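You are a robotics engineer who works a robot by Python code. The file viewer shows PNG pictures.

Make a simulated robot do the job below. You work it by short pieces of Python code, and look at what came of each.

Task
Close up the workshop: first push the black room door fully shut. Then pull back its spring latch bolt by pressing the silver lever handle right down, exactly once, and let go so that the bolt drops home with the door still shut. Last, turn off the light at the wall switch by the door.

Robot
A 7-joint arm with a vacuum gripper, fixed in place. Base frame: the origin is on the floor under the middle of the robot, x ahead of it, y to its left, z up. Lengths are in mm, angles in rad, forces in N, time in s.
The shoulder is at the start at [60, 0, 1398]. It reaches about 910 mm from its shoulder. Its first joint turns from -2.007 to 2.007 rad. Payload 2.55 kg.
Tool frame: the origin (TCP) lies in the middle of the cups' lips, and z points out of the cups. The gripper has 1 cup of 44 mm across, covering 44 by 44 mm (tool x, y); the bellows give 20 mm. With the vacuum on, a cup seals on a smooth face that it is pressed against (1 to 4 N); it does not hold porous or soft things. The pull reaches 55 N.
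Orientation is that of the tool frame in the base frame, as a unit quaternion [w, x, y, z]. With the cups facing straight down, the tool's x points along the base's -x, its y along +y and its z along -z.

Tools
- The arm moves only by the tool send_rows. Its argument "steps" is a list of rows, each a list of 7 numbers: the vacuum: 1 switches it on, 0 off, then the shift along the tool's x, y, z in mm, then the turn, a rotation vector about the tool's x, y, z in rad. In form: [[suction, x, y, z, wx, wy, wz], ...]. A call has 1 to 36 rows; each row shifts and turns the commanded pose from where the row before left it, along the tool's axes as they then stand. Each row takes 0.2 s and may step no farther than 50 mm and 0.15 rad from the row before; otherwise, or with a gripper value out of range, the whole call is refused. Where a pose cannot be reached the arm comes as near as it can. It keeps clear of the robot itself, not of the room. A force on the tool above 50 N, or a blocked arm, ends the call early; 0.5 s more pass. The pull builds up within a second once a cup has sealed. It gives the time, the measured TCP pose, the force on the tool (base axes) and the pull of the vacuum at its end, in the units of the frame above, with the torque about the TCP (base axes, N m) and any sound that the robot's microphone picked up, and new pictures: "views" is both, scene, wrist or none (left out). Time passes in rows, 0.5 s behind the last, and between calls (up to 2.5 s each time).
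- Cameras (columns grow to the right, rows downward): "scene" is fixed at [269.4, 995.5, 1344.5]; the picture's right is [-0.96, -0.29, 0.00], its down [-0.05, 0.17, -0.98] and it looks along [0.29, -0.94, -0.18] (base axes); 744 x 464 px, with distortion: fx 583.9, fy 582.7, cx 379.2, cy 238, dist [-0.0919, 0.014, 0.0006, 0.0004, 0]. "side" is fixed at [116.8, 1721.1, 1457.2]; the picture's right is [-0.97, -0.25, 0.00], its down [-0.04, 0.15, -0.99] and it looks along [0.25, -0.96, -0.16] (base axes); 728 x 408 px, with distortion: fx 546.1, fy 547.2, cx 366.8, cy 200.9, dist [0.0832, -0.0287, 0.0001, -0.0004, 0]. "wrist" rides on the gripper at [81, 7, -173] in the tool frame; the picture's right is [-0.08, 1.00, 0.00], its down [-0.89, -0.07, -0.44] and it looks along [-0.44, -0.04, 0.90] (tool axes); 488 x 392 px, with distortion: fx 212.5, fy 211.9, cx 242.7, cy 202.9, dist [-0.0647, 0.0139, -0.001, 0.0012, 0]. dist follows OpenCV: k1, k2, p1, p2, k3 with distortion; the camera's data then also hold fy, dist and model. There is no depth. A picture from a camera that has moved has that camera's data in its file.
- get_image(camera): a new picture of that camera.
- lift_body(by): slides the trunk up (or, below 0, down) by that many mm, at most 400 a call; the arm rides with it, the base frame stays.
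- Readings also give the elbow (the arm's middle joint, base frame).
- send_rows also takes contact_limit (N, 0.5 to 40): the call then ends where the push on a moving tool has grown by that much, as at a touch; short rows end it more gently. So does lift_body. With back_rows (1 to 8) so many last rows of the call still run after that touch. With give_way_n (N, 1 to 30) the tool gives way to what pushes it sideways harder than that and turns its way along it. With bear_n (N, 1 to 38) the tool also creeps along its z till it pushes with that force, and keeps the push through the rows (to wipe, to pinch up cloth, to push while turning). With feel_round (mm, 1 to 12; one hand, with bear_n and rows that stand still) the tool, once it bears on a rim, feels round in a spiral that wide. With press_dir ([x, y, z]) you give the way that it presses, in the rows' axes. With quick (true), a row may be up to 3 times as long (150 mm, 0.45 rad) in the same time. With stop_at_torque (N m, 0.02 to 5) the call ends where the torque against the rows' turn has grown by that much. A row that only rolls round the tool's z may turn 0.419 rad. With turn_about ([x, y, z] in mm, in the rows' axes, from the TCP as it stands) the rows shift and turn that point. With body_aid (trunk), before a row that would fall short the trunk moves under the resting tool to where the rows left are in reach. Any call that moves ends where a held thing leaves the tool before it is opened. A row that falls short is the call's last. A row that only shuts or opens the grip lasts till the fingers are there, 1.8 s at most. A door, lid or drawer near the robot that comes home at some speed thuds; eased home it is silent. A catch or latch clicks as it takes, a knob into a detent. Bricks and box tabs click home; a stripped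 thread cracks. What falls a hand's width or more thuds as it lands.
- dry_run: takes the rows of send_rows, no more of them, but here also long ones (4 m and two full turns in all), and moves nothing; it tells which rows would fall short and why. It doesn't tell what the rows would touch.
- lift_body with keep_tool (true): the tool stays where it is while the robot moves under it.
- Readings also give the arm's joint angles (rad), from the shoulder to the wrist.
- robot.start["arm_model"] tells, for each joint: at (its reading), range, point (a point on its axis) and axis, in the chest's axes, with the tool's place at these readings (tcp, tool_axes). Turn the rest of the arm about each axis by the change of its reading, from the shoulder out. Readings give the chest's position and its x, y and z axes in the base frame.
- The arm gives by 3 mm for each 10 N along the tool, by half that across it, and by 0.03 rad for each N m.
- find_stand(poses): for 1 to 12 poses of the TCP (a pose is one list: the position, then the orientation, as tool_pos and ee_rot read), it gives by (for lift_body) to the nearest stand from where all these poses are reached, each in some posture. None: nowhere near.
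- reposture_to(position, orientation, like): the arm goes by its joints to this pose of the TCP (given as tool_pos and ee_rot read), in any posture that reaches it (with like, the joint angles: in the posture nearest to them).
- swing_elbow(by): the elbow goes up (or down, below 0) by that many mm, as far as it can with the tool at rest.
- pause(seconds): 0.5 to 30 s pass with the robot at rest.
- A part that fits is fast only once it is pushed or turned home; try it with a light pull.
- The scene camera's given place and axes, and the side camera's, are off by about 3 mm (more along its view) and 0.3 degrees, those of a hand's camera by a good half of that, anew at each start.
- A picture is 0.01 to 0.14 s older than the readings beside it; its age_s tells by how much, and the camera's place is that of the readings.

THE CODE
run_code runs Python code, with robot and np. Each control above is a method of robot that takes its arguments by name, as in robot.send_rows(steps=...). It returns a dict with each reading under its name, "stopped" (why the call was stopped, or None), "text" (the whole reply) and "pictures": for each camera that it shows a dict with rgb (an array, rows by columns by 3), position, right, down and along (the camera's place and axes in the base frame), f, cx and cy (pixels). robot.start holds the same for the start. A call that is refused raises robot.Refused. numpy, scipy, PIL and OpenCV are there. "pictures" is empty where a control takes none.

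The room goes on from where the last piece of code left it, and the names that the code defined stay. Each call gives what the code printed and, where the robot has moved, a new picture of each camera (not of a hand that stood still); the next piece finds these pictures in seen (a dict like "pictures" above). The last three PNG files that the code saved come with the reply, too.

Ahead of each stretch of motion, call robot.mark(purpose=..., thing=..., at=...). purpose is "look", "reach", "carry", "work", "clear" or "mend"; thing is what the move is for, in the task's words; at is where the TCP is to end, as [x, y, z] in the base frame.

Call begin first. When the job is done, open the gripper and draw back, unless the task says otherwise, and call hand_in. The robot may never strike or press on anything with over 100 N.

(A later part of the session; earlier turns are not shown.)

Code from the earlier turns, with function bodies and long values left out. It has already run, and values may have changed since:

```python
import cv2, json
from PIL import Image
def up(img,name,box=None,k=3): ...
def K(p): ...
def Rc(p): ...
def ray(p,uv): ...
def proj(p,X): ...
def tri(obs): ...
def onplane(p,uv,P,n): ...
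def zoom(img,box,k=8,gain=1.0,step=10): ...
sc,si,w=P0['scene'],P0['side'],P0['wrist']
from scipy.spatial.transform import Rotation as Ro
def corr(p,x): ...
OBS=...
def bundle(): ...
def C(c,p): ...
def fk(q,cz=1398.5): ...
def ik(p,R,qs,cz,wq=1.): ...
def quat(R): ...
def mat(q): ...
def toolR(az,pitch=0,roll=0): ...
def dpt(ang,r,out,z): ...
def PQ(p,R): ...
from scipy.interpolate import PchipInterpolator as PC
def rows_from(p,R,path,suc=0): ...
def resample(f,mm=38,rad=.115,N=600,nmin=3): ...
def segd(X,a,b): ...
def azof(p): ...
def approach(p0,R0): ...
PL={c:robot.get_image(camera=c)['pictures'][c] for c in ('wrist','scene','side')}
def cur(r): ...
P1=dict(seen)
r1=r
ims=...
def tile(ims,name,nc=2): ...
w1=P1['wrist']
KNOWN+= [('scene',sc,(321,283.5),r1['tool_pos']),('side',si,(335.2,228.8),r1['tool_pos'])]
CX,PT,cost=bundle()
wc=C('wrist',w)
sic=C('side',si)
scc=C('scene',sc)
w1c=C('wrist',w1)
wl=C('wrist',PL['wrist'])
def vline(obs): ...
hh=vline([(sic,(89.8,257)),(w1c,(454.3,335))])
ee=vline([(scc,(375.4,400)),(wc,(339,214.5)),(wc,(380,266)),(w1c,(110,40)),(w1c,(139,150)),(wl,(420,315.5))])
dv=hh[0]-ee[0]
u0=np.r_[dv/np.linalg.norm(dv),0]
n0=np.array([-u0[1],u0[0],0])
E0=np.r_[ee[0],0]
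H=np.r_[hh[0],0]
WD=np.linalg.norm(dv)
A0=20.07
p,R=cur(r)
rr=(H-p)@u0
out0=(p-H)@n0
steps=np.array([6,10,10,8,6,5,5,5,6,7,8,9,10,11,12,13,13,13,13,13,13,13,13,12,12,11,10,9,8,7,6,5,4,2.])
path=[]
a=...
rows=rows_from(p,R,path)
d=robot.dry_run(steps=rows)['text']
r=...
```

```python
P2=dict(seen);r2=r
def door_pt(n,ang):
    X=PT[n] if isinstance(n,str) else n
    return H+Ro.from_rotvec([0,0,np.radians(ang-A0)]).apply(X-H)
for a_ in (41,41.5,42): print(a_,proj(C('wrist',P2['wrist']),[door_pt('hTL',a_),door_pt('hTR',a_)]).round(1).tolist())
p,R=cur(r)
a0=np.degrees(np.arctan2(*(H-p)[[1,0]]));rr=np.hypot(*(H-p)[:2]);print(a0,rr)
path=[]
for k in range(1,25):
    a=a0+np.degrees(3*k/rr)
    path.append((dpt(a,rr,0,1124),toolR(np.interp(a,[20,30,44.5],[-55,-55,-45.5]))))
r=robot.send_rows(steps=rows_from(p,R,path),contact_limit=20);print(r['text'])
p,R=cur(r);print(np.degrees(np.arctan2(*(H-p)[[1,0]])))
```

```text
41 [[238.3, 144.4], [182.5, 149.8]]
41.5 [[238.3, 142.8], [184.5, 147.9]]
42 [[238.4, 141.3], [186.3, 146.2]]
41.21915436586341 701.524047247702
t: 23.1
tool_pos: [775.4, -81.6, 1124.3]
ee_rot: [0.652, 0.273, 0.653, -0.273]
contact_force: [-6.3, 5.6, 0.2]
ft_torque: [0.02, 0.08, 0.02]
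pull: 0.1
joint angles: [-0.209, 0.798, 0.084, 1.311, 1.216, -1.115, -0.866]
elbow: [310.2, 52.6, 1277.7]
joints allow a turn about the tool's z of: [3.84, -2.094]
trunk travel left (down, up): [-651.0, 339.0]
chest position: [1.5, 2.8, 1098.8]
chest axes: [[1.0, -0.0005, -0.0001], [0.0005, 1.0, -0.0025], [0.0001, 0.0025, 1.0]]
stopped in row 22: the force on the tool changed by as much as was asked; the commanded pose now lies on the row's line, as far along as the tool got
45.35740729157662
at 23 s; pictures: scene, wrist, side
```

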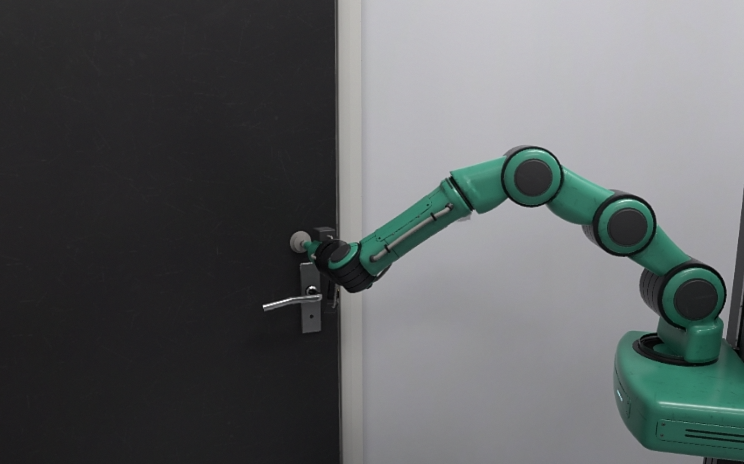

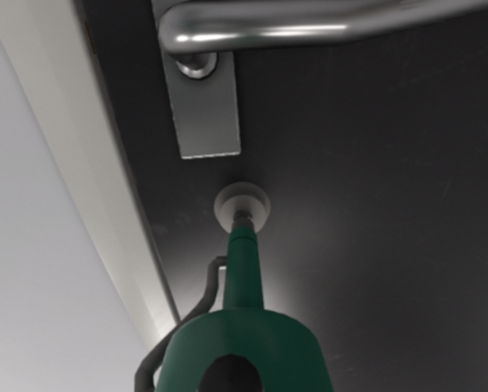

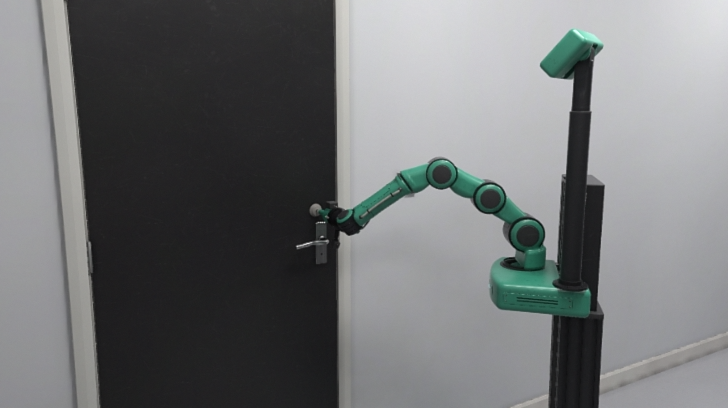

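```python
P3=dict(seen);r3=r
def avg(c,n=6):
    L=[robot.get_image(camera=c)['pictures'][c] for _ in range(n)];p=dict(L[-1]);p['rgb']=np.mean([x['rgb'] for x in L],0).astype(np.uint8);return p
for a_ in (43,43.5,44,44.5): print(a_,proj(C('wrist',P3['wrist']),[door_pt('hTL',a_),door_pt('hTR',a_)]).round(1).tolist(),proj(scc,[door_pt('key',a_),door_pt('tip',a_)]).round(1).tolist())
tile([zoom(P2['wrist']['rgb'],(40,0,260,200),4,1.8,20),zoom(P3['wrist']['rgb'],(40,0,260,200),4,1.8,20)],'a.png')
tile([zoom(P2['scene']['rgb'],(255,260,375,360),7,1.6),zoom(P3['scene']['rgb'],(255,260,375,360),7,1.6)],'b.png')
zoom(P3['wrist']['rgb'],(50,0,140,90),10,2.2).save('c.png')
```

```text
43 [[238.2, 152.9], [173.7, 159.1]] [[312.8, 317.2], [262.6, 307.4]]
43.5 [[238.1, 150.8], [176.2, 156.7]] [[311.8, 316.3], [262.1, 306.6]]
44 [[238.0, 148.9], [178.6, 154.4]] [[310.8, 315.5], [261.6, 305.8]]
44.5 [[238.1, 147.1], [180.9, 152.3]] [[309.7, 314.7], [261.1, 305.1]]
at 23 s; pictures: a.png, b.png, c.png
```

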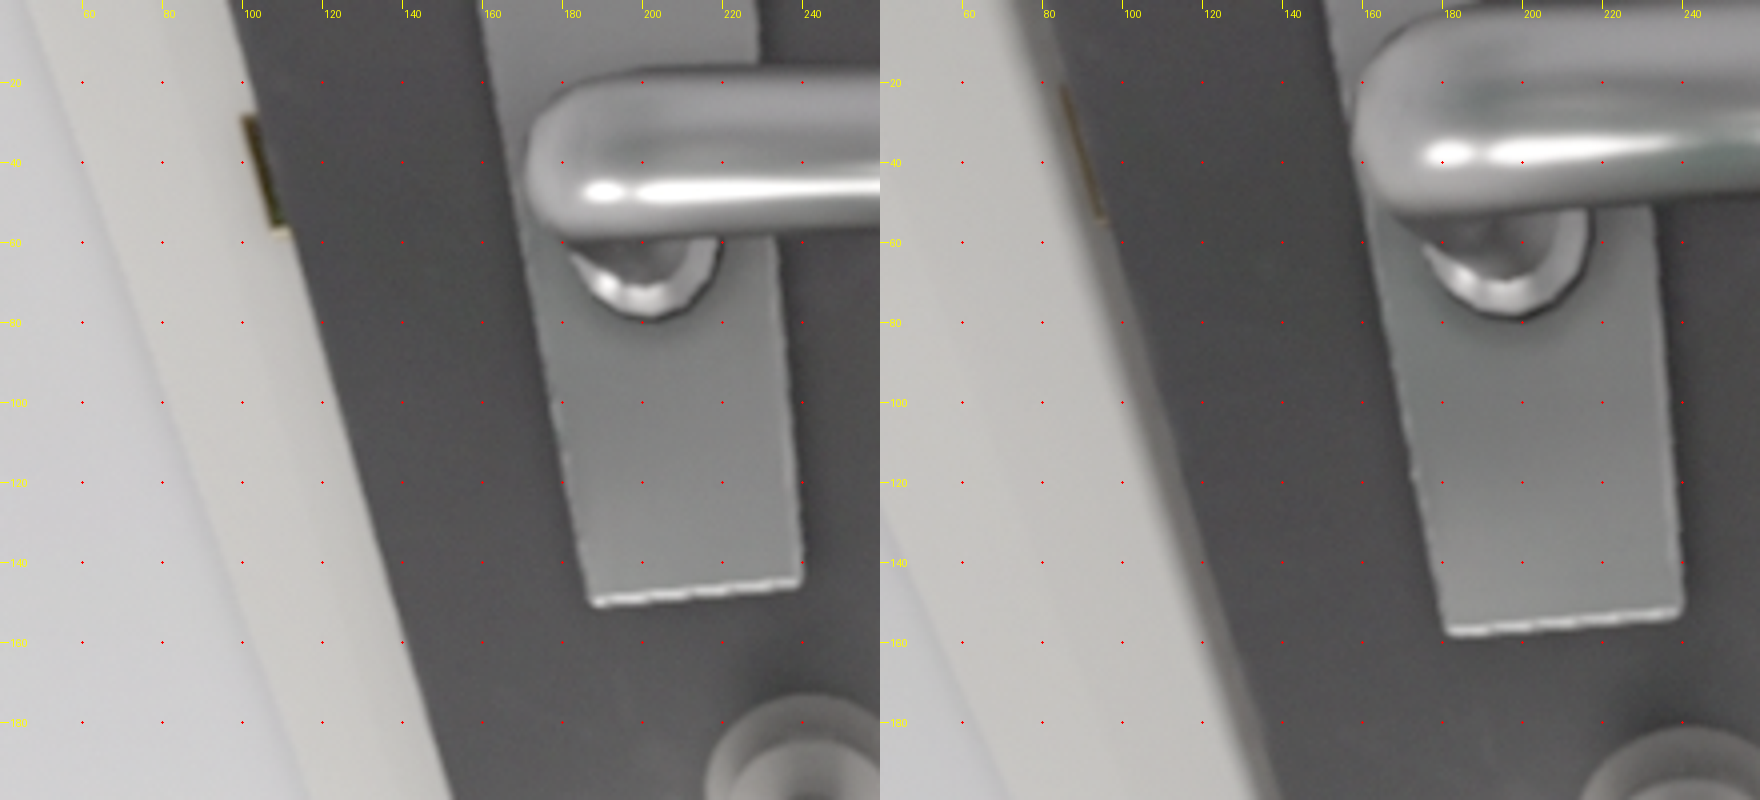

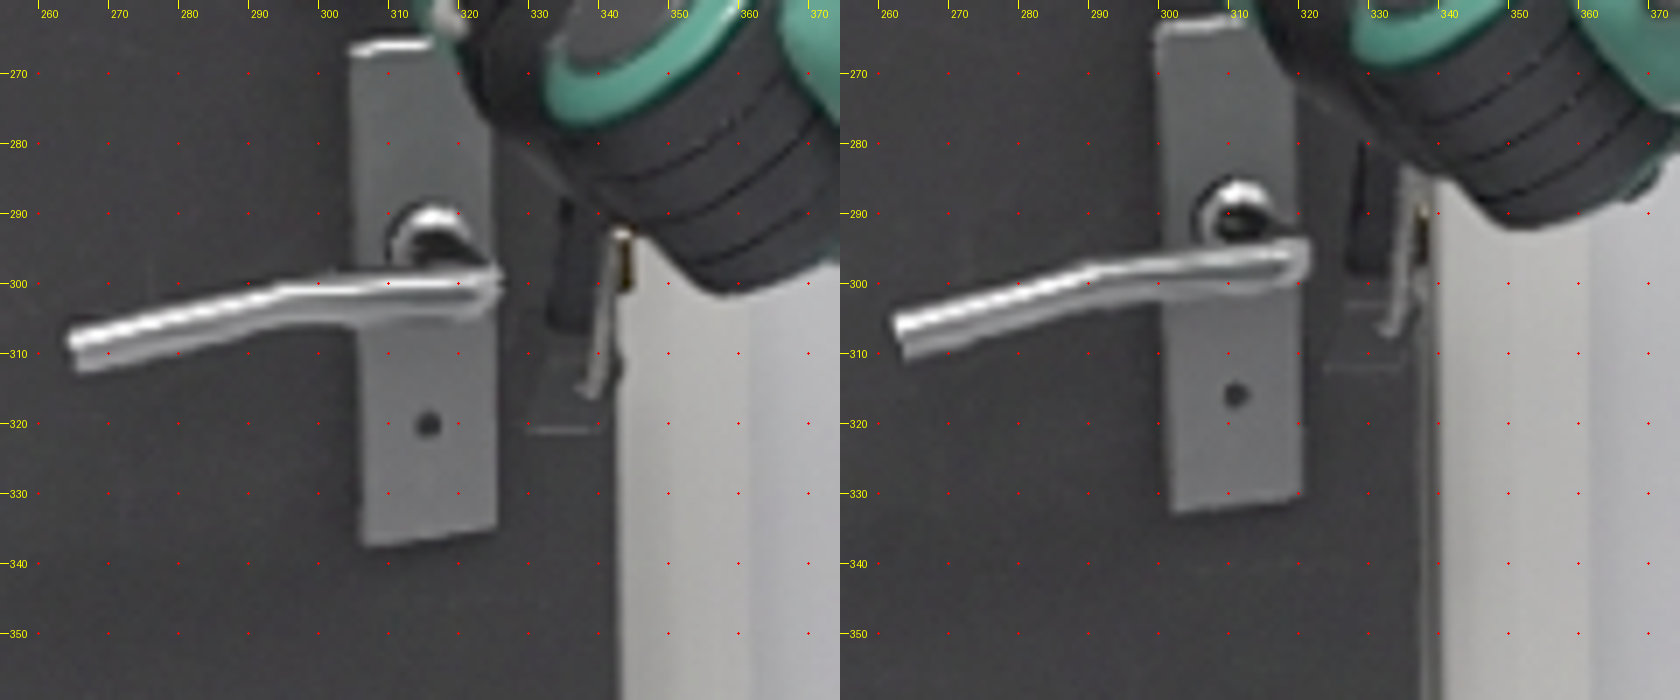

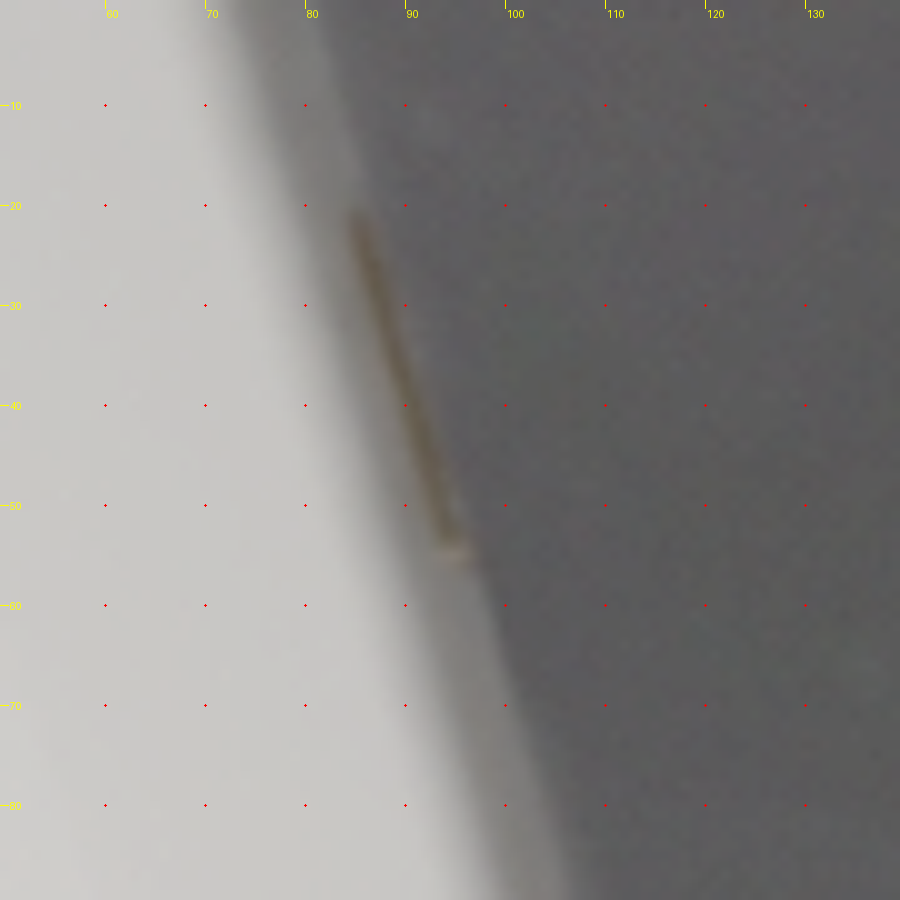

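```python
from scipy.ndimage import map_coordinates,gaussian_filter1d
A3={c:avg(c) for c in ('wrist','scene','side')}
def floorview(p,z,ang=44.5,U=(-2300,-600),N=(-100,150),k=.7,kn=3):
    us=np.arange(U[0],U[1],1/k);ns=np.arange(N[0],N[1],1/kn);a=np.radians(ang)
    X=H+us[None,:,None]*np.array([np.cos(a),np.sin(a),0])+ns[:,None,None]*np.array([-np.sin(a),np.cos(a),0])+[0,0,z]
    uv=proj(p,X.reshape(-1,3)).reshape(len(ns),len(us),2).astype(np.float32)
    return cv2.remap(p['rgb'],uv[...,0],uv[...,1],cv2.INTER_CUBIC),us,ns
for nm,p_,U in (('w0',wc,(-2100,-920)),('wl',wl,(-1850,-920))):
    im,us,ns=floorview(p_,80,U=U,N=(-60,50)); g=gaussian_filter1d(im.mean(2),15,axis=1)
    top=ns[np.argmax(gaussian_filter1d(g,6,axis=0),0)]; c=np.polyfit(us,top,1);print(nm,44.5+np.degrees(c[0]),np.polyval(c,[-2000,-900]))
im,us,ns=floorview(sic,0,U=(-3200,-2300),N=(-100,150))
Image.fromarray(im).save('b.png')
# brightness against azimuth round each camera: vertical edges
def azprof(p,zs,span=(-900,-750),ang=43.7):
    us=np.arange(span[0],span[1],.25)
    G=[]
    for z in zs:
        uv=proj(p,[dpt(ang,-u,0,z) for u in us]);G.append(map_coordinates(p['rgb'].mean(2),uv.T[::-1],order=1))
    return us,np.array(G)
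from PIL import ImageDraw
o=Image.new('RGB',(1300,1000),'white');dr=ImageDraw.Draw(o)
CAMS=[('wrist now',C('wrist',A3['wrist']),np.arange(1080,1200,2)),('scene now',C('scene',A3['scene']),np.arange(1300,1600,5)),('wrist before',C('wrist',P2['wrist']),np.arange(1080,1200,2)),('wrist start',wc,np.arange(700,940,4)),('wrist low',wl,np.arange(520,760,4))]
for i,(nm,p_,zs) in enumerate(CAMS):
    us,G=azprof(p_,zs);o.paste(Image.fromarray(G.astype(np.uint8)).resize((1200,180)),(50,i*200))
    g=G.mean(0);dr.line([(50+2*j,i*200+180-v*.8) for j,v in enumerate(g)],fill='red');dr.text((55,i*200+2),nm,fill='blue')
    for u in range(-900,-750,10): dr.text((50+(u+900)*8,i*200+182),'|'+str(u),fill='black')
    a=np.radians(43.7);dd_=p_['position']-H;print(nm,round(dd_@[np.cos(a),np.sin(a),0]),round(dd_@[-np.sin(a),np.cos(a),0]))
o.save('a.png')
```

```text
w0 45.11496087227907 [-13.77   -1.964]
wl 45.098865290149575 [-12.625  -1.128]
wrist now -697 150
scene now -320 1111
wrist before -688 197
wrist start -990 338
wrist low -992 340
at 23 s; pictures: b.png, a.png
```

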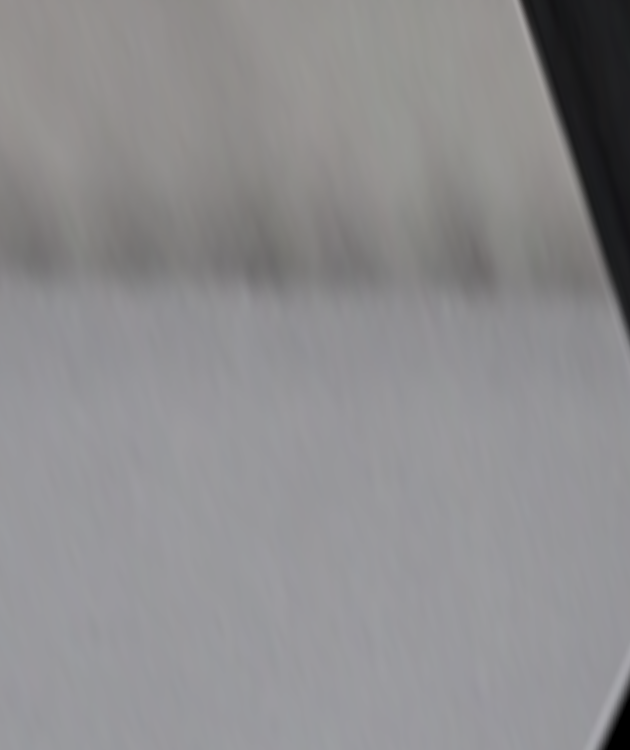

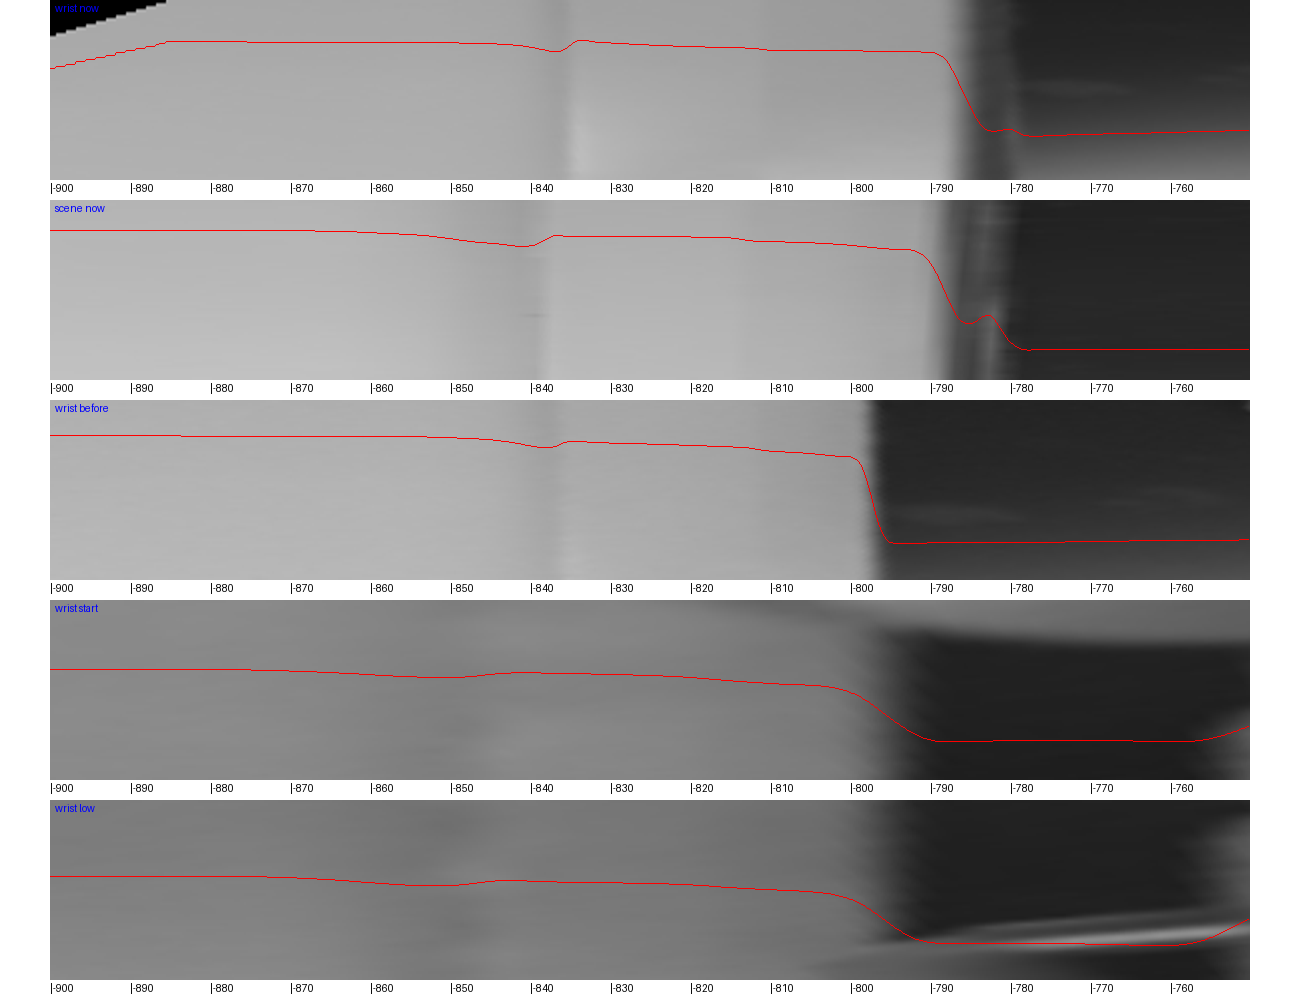

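```python
r=robot.send_rows(steps=[[0,0,0,2,0,0,0]]*20,contact_limit=30);print(r['text'])
p,R=cur(r);print(np.degrees(np.arctan2(*(H-p)[[1,0]])),np.linalg.norm(p-r3['tool_pos']))
```

```text
t: 26.3
tool_pos: [786.7, -93.4, 1124.1]
ee_rot: [0.653, 0.271, 0.653, -0.272]
contact_force: [-6.1, 2.3, -0.4]
ft_torque: [0.0, -0.04, 0.15]
pull: 0.0
joint angles: [-0.183, 0.827, 0.075, 1.267, 1.203, -1.086, -0.88]
elbow: [319.6, 46.2, 1276.6]
joints allow a turn about the tool's z of: [4.014, -2.094]
trunk travel left (down, up): [-651.0, 339.0]
chest position: [1.9, 2.3, 1098.8]
chest axes: [[1.0, -0.0008, -0.0005], [0.0008, 1.0, -0.002], [0.0005, 0.002, 1.0]]
heard: click, thud
stopped in row 13: the force on the tool changed by as much as was asked; the commanded pose now lies on the row's line, as far along as the tool got
46.69196125924515 16.339216627488657
at 26 s; pictures: scene, wrist, side
```

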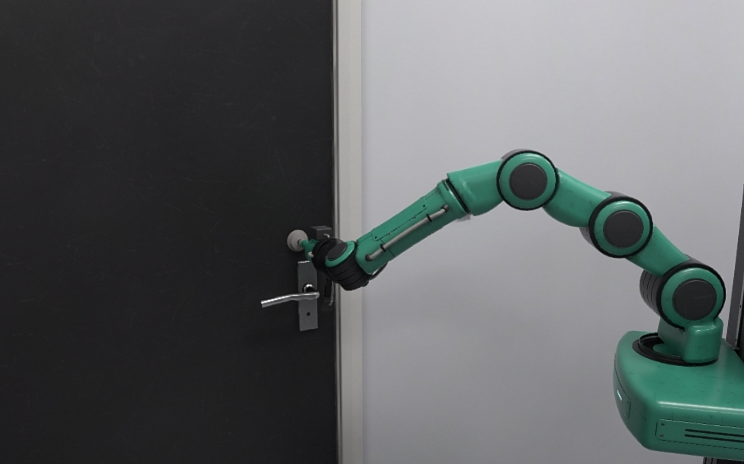

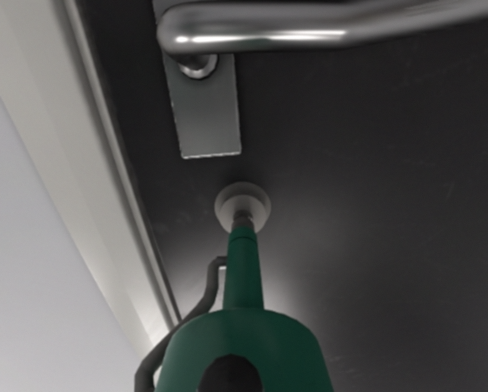

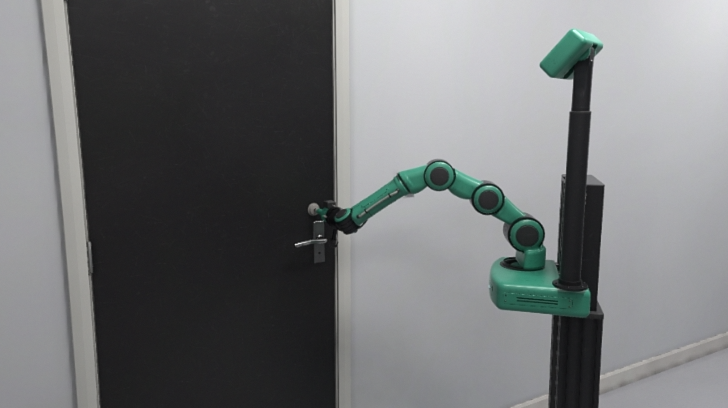

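```python
P4=dict(seen);r4=r
A4={c:avg(c) for c in ('wrist','scene','side')}
AS=45.08
a=np.radians(AS);U=np.array([np.cos(a),np.sin(a),0]);Nn=np.array([-np.sin(a),np.cos(a),0]);Z=np.array([0,0,1.])
def D(u,out,z): return dpt(AS,WD-u,out,z)
def Dc(p): return np.array([(p-H)@U+WD,(p-H)@Nn,p[2]])
p,R=cur(r);c0=Dc(p);print(c0)
RL=toolR(-40,-8)
from scipy.spatial.transform import Slerp
def curve(ts,pts,R0,R1,t0=0,t1=1):
    S=PC(ts,np.array(pts));sl=Slerp([0,1],Ro.from_matrix([R0,R1]))
    def f(t):
        x=np.clip((t-t0)/(t1-t0),0,1);return S(t),sl(x*x*(3-2*x)).as_matrix()
    return f
f=curve([0,.3,.65,1],[p,D(c0[0]+1,9,c0[2]-1),D(125,16,1090),D(151,9,1045)],R,RL,.25)
path=resample(f,16,.05);rows=rows_from(p,R,path)
for x,_ in path: print(Dc(x).round())
def lev(th,out,d=90,h=13.5):
    t=np.radians(th);return D(61+d*np.cos(t)+h*np.sin(t),out,1019-d*np.sin(t)+h*np.cos(t))
d=robot.dry_run(steps=rows_from(p,R,path+[(lev(t,7),RL) for t in range(0,71,10)]))['text'];print(d)
if 'every row' in d:
    robot.mark(purpose='reach',thing='silver lever handle',at=path[-1][0].round().tolist())
    r=robot.send_rows(steps=rows);print(r['text']);print(Dc(cur(r)[0]))
```

```text
[  80.883  -19.726 1124.1  ]
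[  79.  -15. 1124.]
[  77.   -5. 1124.]
[  82.    9. 1123.]
[  95.   14. 1116.]
[ 107.   16. 1107.]
[ 119.   16. 1097.]
[ 129.   16. 1085.]
[ 138.   14. 1072.]
[ 145.   12. 1059.]
[ 149.   10. 1050.]
[ 151.    9. 1045.]
every row is in reach
t: 29.0
tool_pos: [816.2, -24.2, 1046.4]
ee_rot: [0.707, 0.229, 0.616, -0.26]
contact_force: [0.2, 0.2, 1.2]
ft_torque: [0.02, 0.02, 0.02]
pull: 0.1
joint angles: [-0.265, 1.14, 0.094, 1.019, 1.065, -1.218, -0.749]
elbow: [352.7, 78.9, 1183.1]
joints allow a turn about the tool's z of: [3.84, -2.269]
trunk travel left (down, up): [-651.0, 339.0]
chest position: [2.1, 1.2, 1098.5]
chest axes: [[1.0, 0.0, -0.0017], [0.0, 1.0, -0.0016], [0.0017, 0.0016, 1.0]]
[ 150.713    8.249 1046.4  ]
at 29 s; pictures: scene, wrist, side
```

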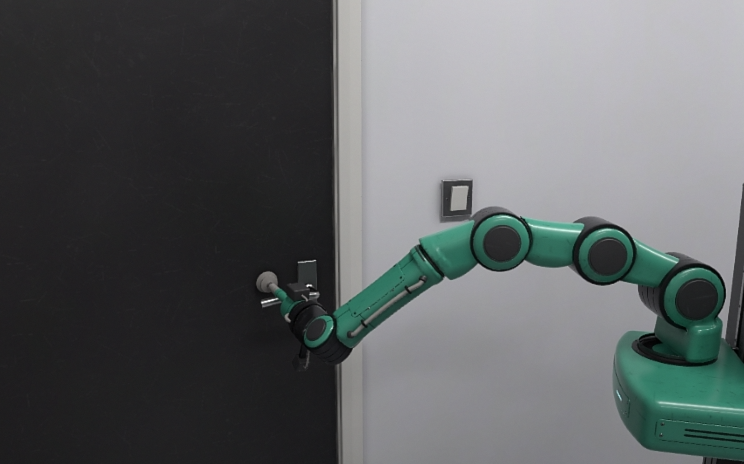

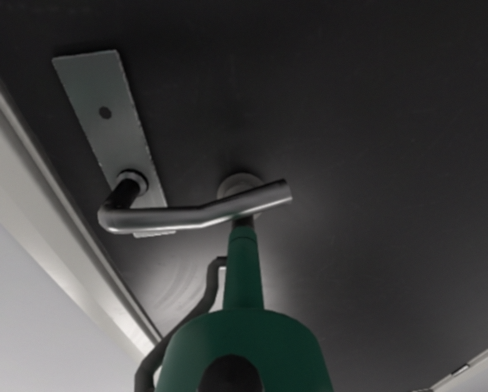

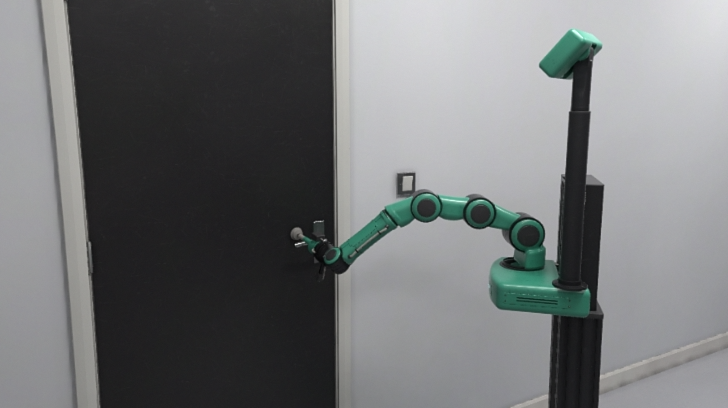

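```python
A5={c:avg(c) for c in ('wrist','scene','side')};r5=r
w5=C('wrist',A5['wrist'])
for n in ('hub','elbow','lmid','tip','key','hBL','hBR'): print(n,proj(w5,door_pt(n,AS)).round(1))
def edge_x(p):
    g=p['rgb'][20:200,325:345].mean((0,2));return g.round()
print(edge_x(A3['scene']),edge_x(A4['scene']),edge_x(A5['scene']),sep='\n')
zoom(A5['wrist']['rgb'],(0,30,320,270),4,1.6,20).save('a.png')
```

```text
hub [[129.7 182.7]]
elbow [[104.3 220.8]]
lmid [[195.8 217.4]]
tip [[284.7 191.6]]
key [[101.4 114. ]]
hBL [[114.7  46.5]]
hBR [[48.9 56.4]]
[ 37.  37.  37.  37.  37.  37.  37.  37.  36.  38.  66.  76.  70.  99.
 144. 159. 161. 162. 164. 166.]
[ 35.  35.  35.  34.  33.  34.  37.  44.  72. 117. 129. 105.  89. 120.
 160. 171. 171. 170. 170. 171.]
[ 36.  35.  35.  34.  34.  34.  37.  45.  73. 117. 129. 105.  89. 120.
 160. 171. 171. 171. 171. 171.]
at 29 s; pictures: a.png
```

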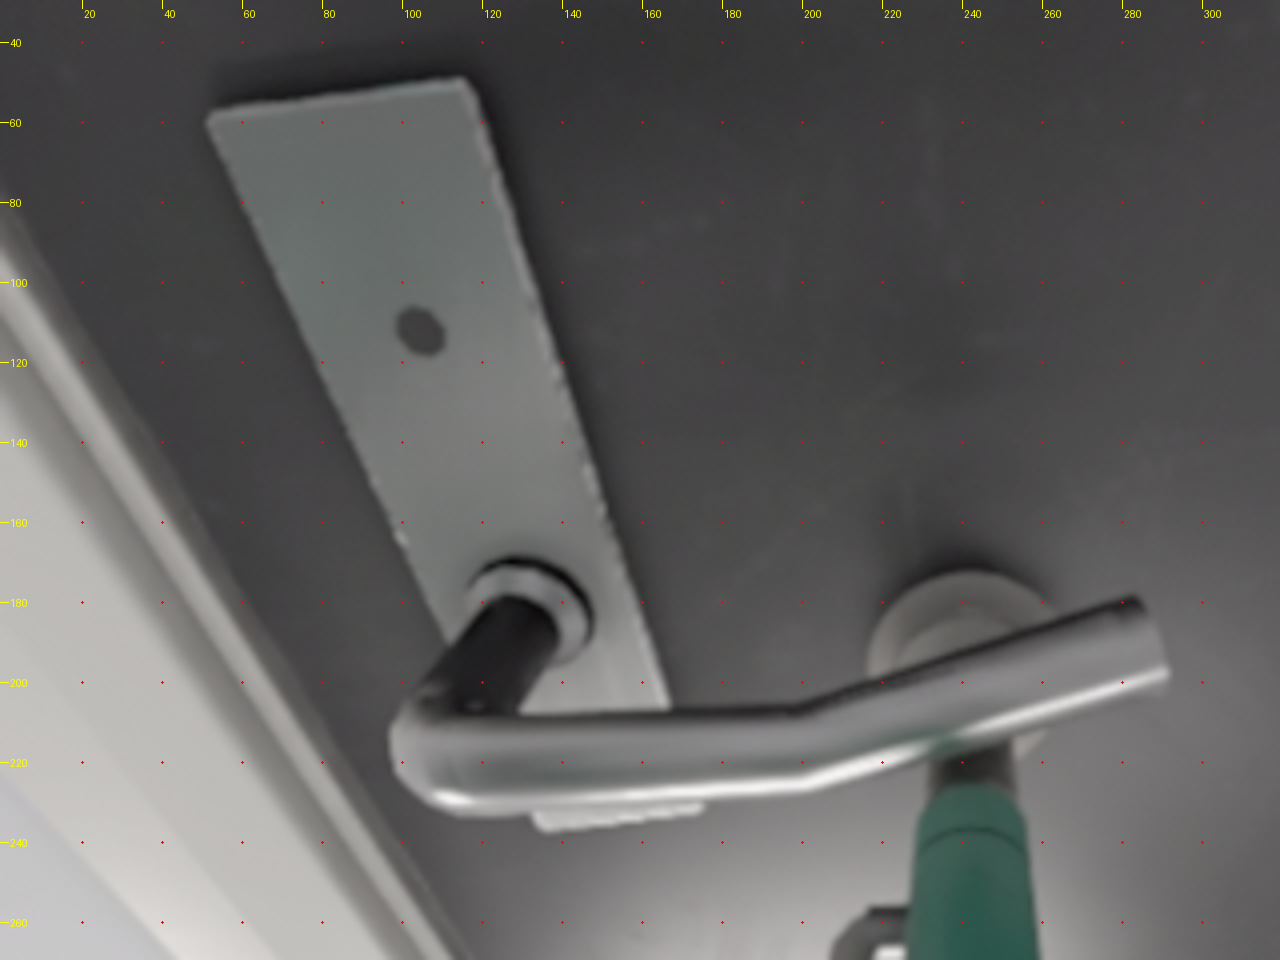

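```python
def lev(th,out,d=87,h=14):
    t=np.radians(th);return D(61.5+4.2+d*np.cos(t)+h*np.sin(t),out,1019+6.7-d*np.sin(t)+h*np.cos(t))
def lout(th): return 8-th/30
p,R=cur(r);RL=R
path=[(lev(t,lout(t)),RL) for t in (-2,0,2,4.5,7.5,10.5,13.5,16.5,19.5,22,24)]
robot.mark(purpose='work',thing='silver lever handle',at=lev(42,6.5).round().tolist())
r=robot.send_rows(steps=rows_from(p,R,path));print(r['text']);print(Dc(cur(r)[0]),Dc(path[-1][0]));cmd=path[-1]
```

```text
t: 31.6
tool_pos: [817.6, -25.5, 1004.7]
ee_rot: [0.706, 0.231, 0.617, -0.26]
contact_force: [0.0, 0.9, 3.0]
ft_torque: [0.11, 0.17, -0.08]
pull: 0.0
joint angles: [-0.265, 1.244, 0.098, 0.944, 1.056, -1.232, -0.717]
elbow: [359.5, 80.9, 1150.8]
joints allow a turn about the tool's z of: [3.84, -2.269]
trunk travel left (down, up): [-651.0, 339.0]
chest position: [1.7, 1.3, 1098.5]
chest axes: [[1.0, 0.0, -0.0013], [0.0, 1.0, -0.0018], [0.0013, 0.0018, 1.0]]
[ 150.781    6.34  1004.7  ] [ 150.873    7.2   1003.104]
at 32 s; pictures: scene, wrist, side
```

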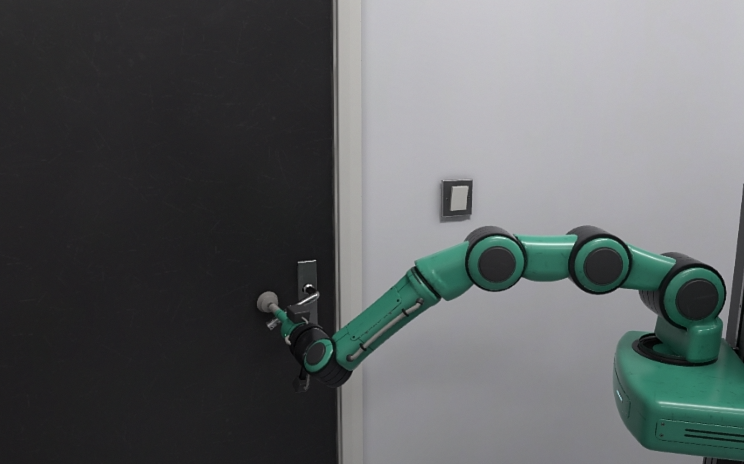

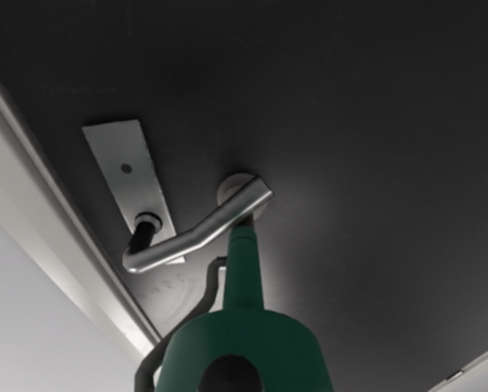

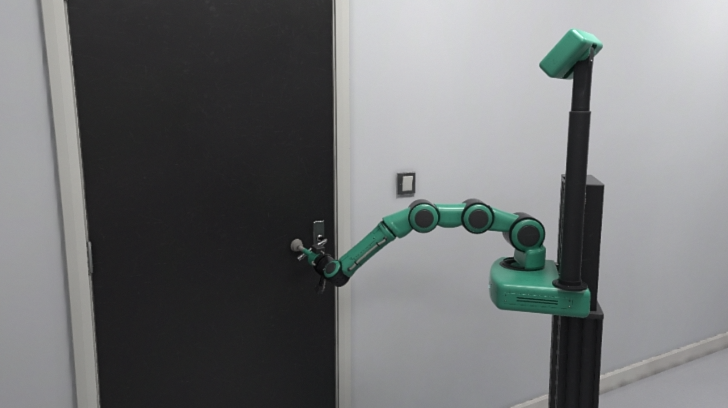

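```python
A6={c:avg(c,3) for c in ('wrist','scene')};r6=r
path=[(lev(t,lout(t)),RL) for t in np.arange(26,71,2)]
r=robot.send_rows(steps=rows_from(*cmd,path),contact_limit=12);print(r['text']);c=Dc(cur(r)[0]);print(c)
th_end=np.degrees(np.arctan2(1025.7-c[2],c[0]-65.7)+np.arctan2(14,87));print(th_end)
A7={c:avg(c) for c in ('wrist','scene')};print(edge_x(A7['scene']))
```

```text
t: 34.6
tool_pos: [812.3, -31.4, 982.6]
ee_rot: [0.704, 0.236, 0.618, -0.259]
contact_force: [0.3, 1.2, 3.5]
ft_torque: [0.11, 0.13, -0.1]
pull: 0.0
joint angles: [-0.262, 1.272, 0.113, 0.935, 1.054, -1.244, -0.682]
elbow: [360.2, 78.9, 1140.0]
joints allow a turn about the tool's z of: [3.84, -2.269]
trunk travel left (down, up): [-651.0, 339.0]
chest position: [1.8, 1.3, 1098.4]
chest axes: [[1.0, -0.0007, -0.0015], [0.0007, 1.0, -0.0018], [0.0015, 0.0018, 1.0]]
stopped in row 13: the force on the tool changed by as much as was asked; the commanded pose now lies on the row's line, as far along as the tool got
[142.861   5.927 982.6  ]
38.328124773489684
[ 36.  35.  35.  34.  34.  34.  37.  45.  72. 117. 129. 105.  89. 120.
 160. 171. 171. 171. 171. 171.]
at 35 s; pictures: scene, wrist, side
```

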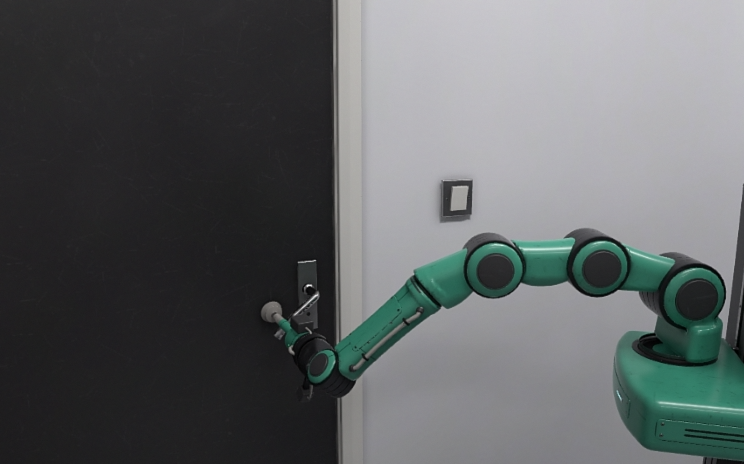

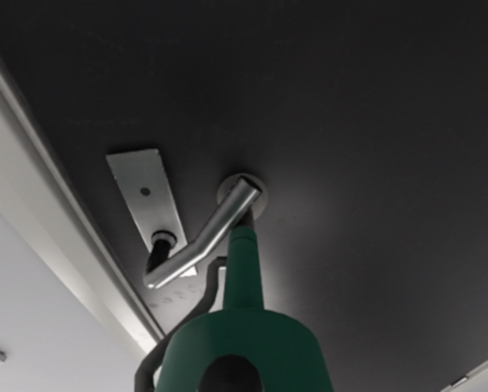

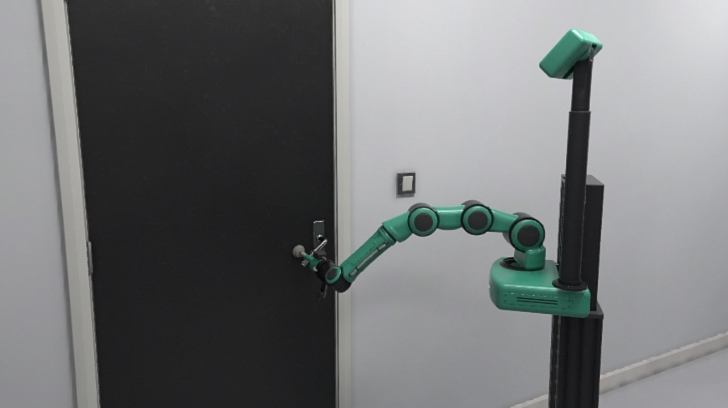

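```python
r7=r
p,R=cur(r)
path=[(lev(t,5.9),R) for t in (36,32,27,22,17,12,7,2,-3)]+[(D(151,6.5,z),R) for z in (1054,1062,1066)]
robot.mark(purpose='clear',thing='silver lever handle',at=path[-1][0].round().tolist())
r=robot.send_rows(steps=rows_from(p,R,path));print(r['text']);print(Dc(cur(r)[0]))
A8={c:avg(c) for c in ('wrist','scene')};print(edge_x(A8['scene']))
w8=C('wrist',A8['wrist'])
for n in ('hub','lmid','tip','key'): print(n,proj(w8,door_pt(n,AS)).round(1))
SW=np.mean([PT[k] for k in('rTL','rTR','rBL','rBR')],0);print(Dc(SW))
p,R=cur(r);RS=toolR(-45,8);cs=Dc(SW)
f=curve([0,.22,.6,1],[p,D(110,70,1105),D(-130,85,1195),D(cs[0],cs[1]+45,1211+6)],R,RS,.1)
path=resample(f,40,.1);print(len(path),robot.dry_run(steps=rows_from(p,R,path)+[[0,0,0,70,0,0,0]])['text'])
q=np.array(r['joint angles'])
for x,Rx in path:
    q,e=ik(x,Rx,q,1098.5);print(Dc(x).round(),q.round(2),round(e,1))
```

```text
t: 37.4
tool_pos: [818.2, -24.1, 1063.9]
ee_rot: [0.708, 0.228, 0.615, -0.261]
contact_force: [-0.5, 0.5, 0.5]
ft_torque: [0.0, -0.02, 0.03]
pull: 0.0
joint angles: [-0.265, 1.101, 0.103, 1.026, 1.066, -1.208, -0.77]
elbow: [347.8, 77.2, 1194.9]
joints allow a turn about the tool's z of: [3.84, -2.094]
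trunk travel left (down, up): [-651.0, 339.0]
chest position: [2.1, 1.2, 1098.5]
chest axes: [[1.0, 0.0, -0.0017], [0.0, 1.0, -0.0016], [0.0017, 0.0016, 1.0]]
heard: thud
[ 152.196    6.903 1063.9  ]
[ 36.  35.  35.  34.  34.  34.  37.  45.  73. 117. 129. 105.  89. 120.
 160. 171. 171. 171. 171. 171.]
hub [[122.3 162.3]]
lmid [[191.9 193.1]]
tip [[288.8 165.3]]
key [[90.9 84.2]]
[-309.19    21.679 1191.736]
16 every row is in reach
[ 149.   18. 1070.] [-0.28  1.07  0.11  1.06  1.07 -1.23 -0.77] 0.0
[ 139.   38. 1081.] [-0.3   0.97  0.15  1.18  1.08 -1.26 -0.73] 0.0
[ 117.   63. 1100.] [-0.33  0.82  0.19  1.34  1.09 -1.3  -0.69] 0.0
[  90.   82. 1117.] [-0.34  0.67  0.22  1.5   1.11 -1.32 -0.66] 0.0
[  57.   89. 1133.] [-0.33  0.54  0.24  1.64  1.11 -1.31 -0.64] 0.0
[  22.   91. 1148.] [-0.3   0.41  0.25  1.76  1.09 -1.29 -0.62] 0.0
[ -14.   91. 1161.] [-0.26  0.3   0.26  1.88  1.08 -1.25 -0.61] 0.0
[ -50.   90. 1174.] [-0.21  0.19  0.26  1.98  1.05 -1.2  -0.6 ] 0.0
[ -86.   87. 1185.] [-0.15  0.08  0.25  2.08  1.02 -1.14 -0.61] 0.0
[-123.   85. 1194.] [-0.08 -0.02  0.24  2.16  1.   -1.07 -0.62] 0.0
[-160.   84. 1200.] [ 0.01 -0.12  0.22  2.24  0.97 -0.98 -0.63] 0.0
[-197.   82. 1206.] [ 0.11 -0.2   0.19  2.3   0.93 -0.87 -0.65] 0.0
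[-235.   79. 1211.] [ 0.23 -0.27  0.17  2.34  0.86 -0.75 -0.64] 0.0
[-272.   74. 1215.] [ 0.37 -0.31  0.14  2.38  0.74 -0.63 -0.58] 0.0
[-297.   70. 1217.] [ 0.48 -0.31  0.1   2.4   0.6  -0.56 -0.49] 0.0
[-309.   67. 1217.] [ 0.53 -0.31  0.09  2.41  0.51 -0.53 -0.42] 0.0
at 37 s; pictures: scene, wrist, side
```

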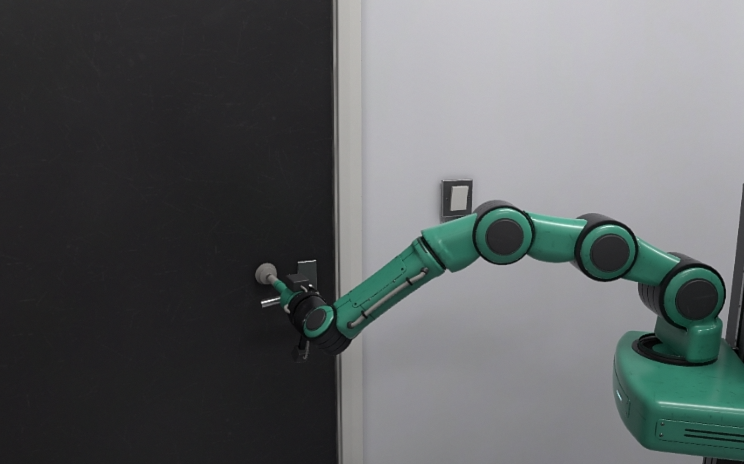

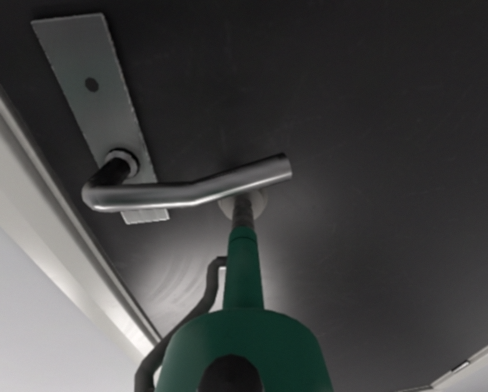

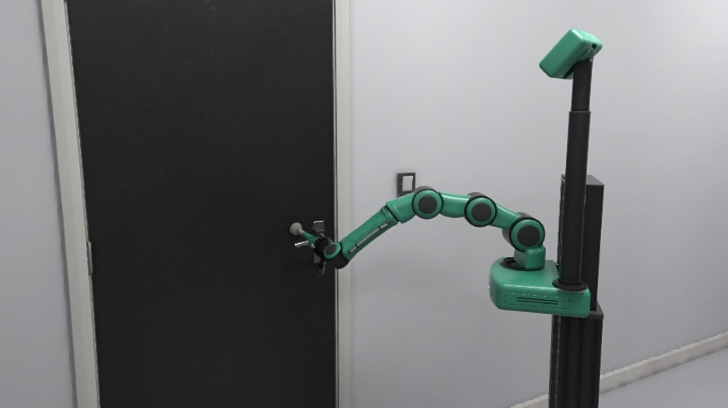

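```python
robot.mark(purpose='reach',thing='wall switch',at=path[-1][0].round().tolist())
r=robot.send_rows(steps=rows_from(p,R,path));print(r['text']);print(Dc(cur(r)[0]))
A9={c:avg(c) for c in ('wrist','scene','side')};r9=r
w9=C('wrist',A9['wrist'])
for n in ('rTL','rTR','rBL','rBR','pTL','pBL','pBR'): print(n,proj(w9,PT[n]).round(1))
zoom(A9['wrist']['rgb'],(180,110,305,230),8,1.0).save('a.png')
zoom(A9['scene']['rgb'],(425,160,525,235),10,1.0).save('b.png')
```

```text
t: 40.7
tool_pos: [499.3, -241.9, 1208.9]
ee_rot: [0.622, 0.28, 0.688, -0.25]
contact_force: [-0.2, -0.6, -1.4]
ft_torque: [-0.02, 0.0, -0.01]
pull: 0.1
joint angles: [0.22, -0.286, 0.232, 2.313, 0.846, -0.764, -0.616]
elbow: [42.1, 1.3, 1410.1]
joints allow a turn about the tool's z of: [3.491, -2.269]
trunk travel left (down, up): [-653.0, 337.0]
chest position: [1.1, 0.8, 1100.4]
chest axes: [[1.0, -0.0001, -0.0004], [0.0001, 1.0, -0.001], [0.0004, 0.001, 1.0]]
stops so far: 1
stopped in row 15: the arm was blocked (arm near the robot's body); the commanded pose is now the measured one
[-227.208   78.922 1208.9  ]
rTL [[189.5 196.3]]
rTR [[152.7 200. ]]
rBL [[182.9 148.1]]
rBR [[144.  151.8]]
pTL [[209.9 204. ]]
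pBL [[198.3 134.3]]
pBR [[126.7 141. ]]
at 41 s; pictures: scene, wrist, side, a.png, b.png
```

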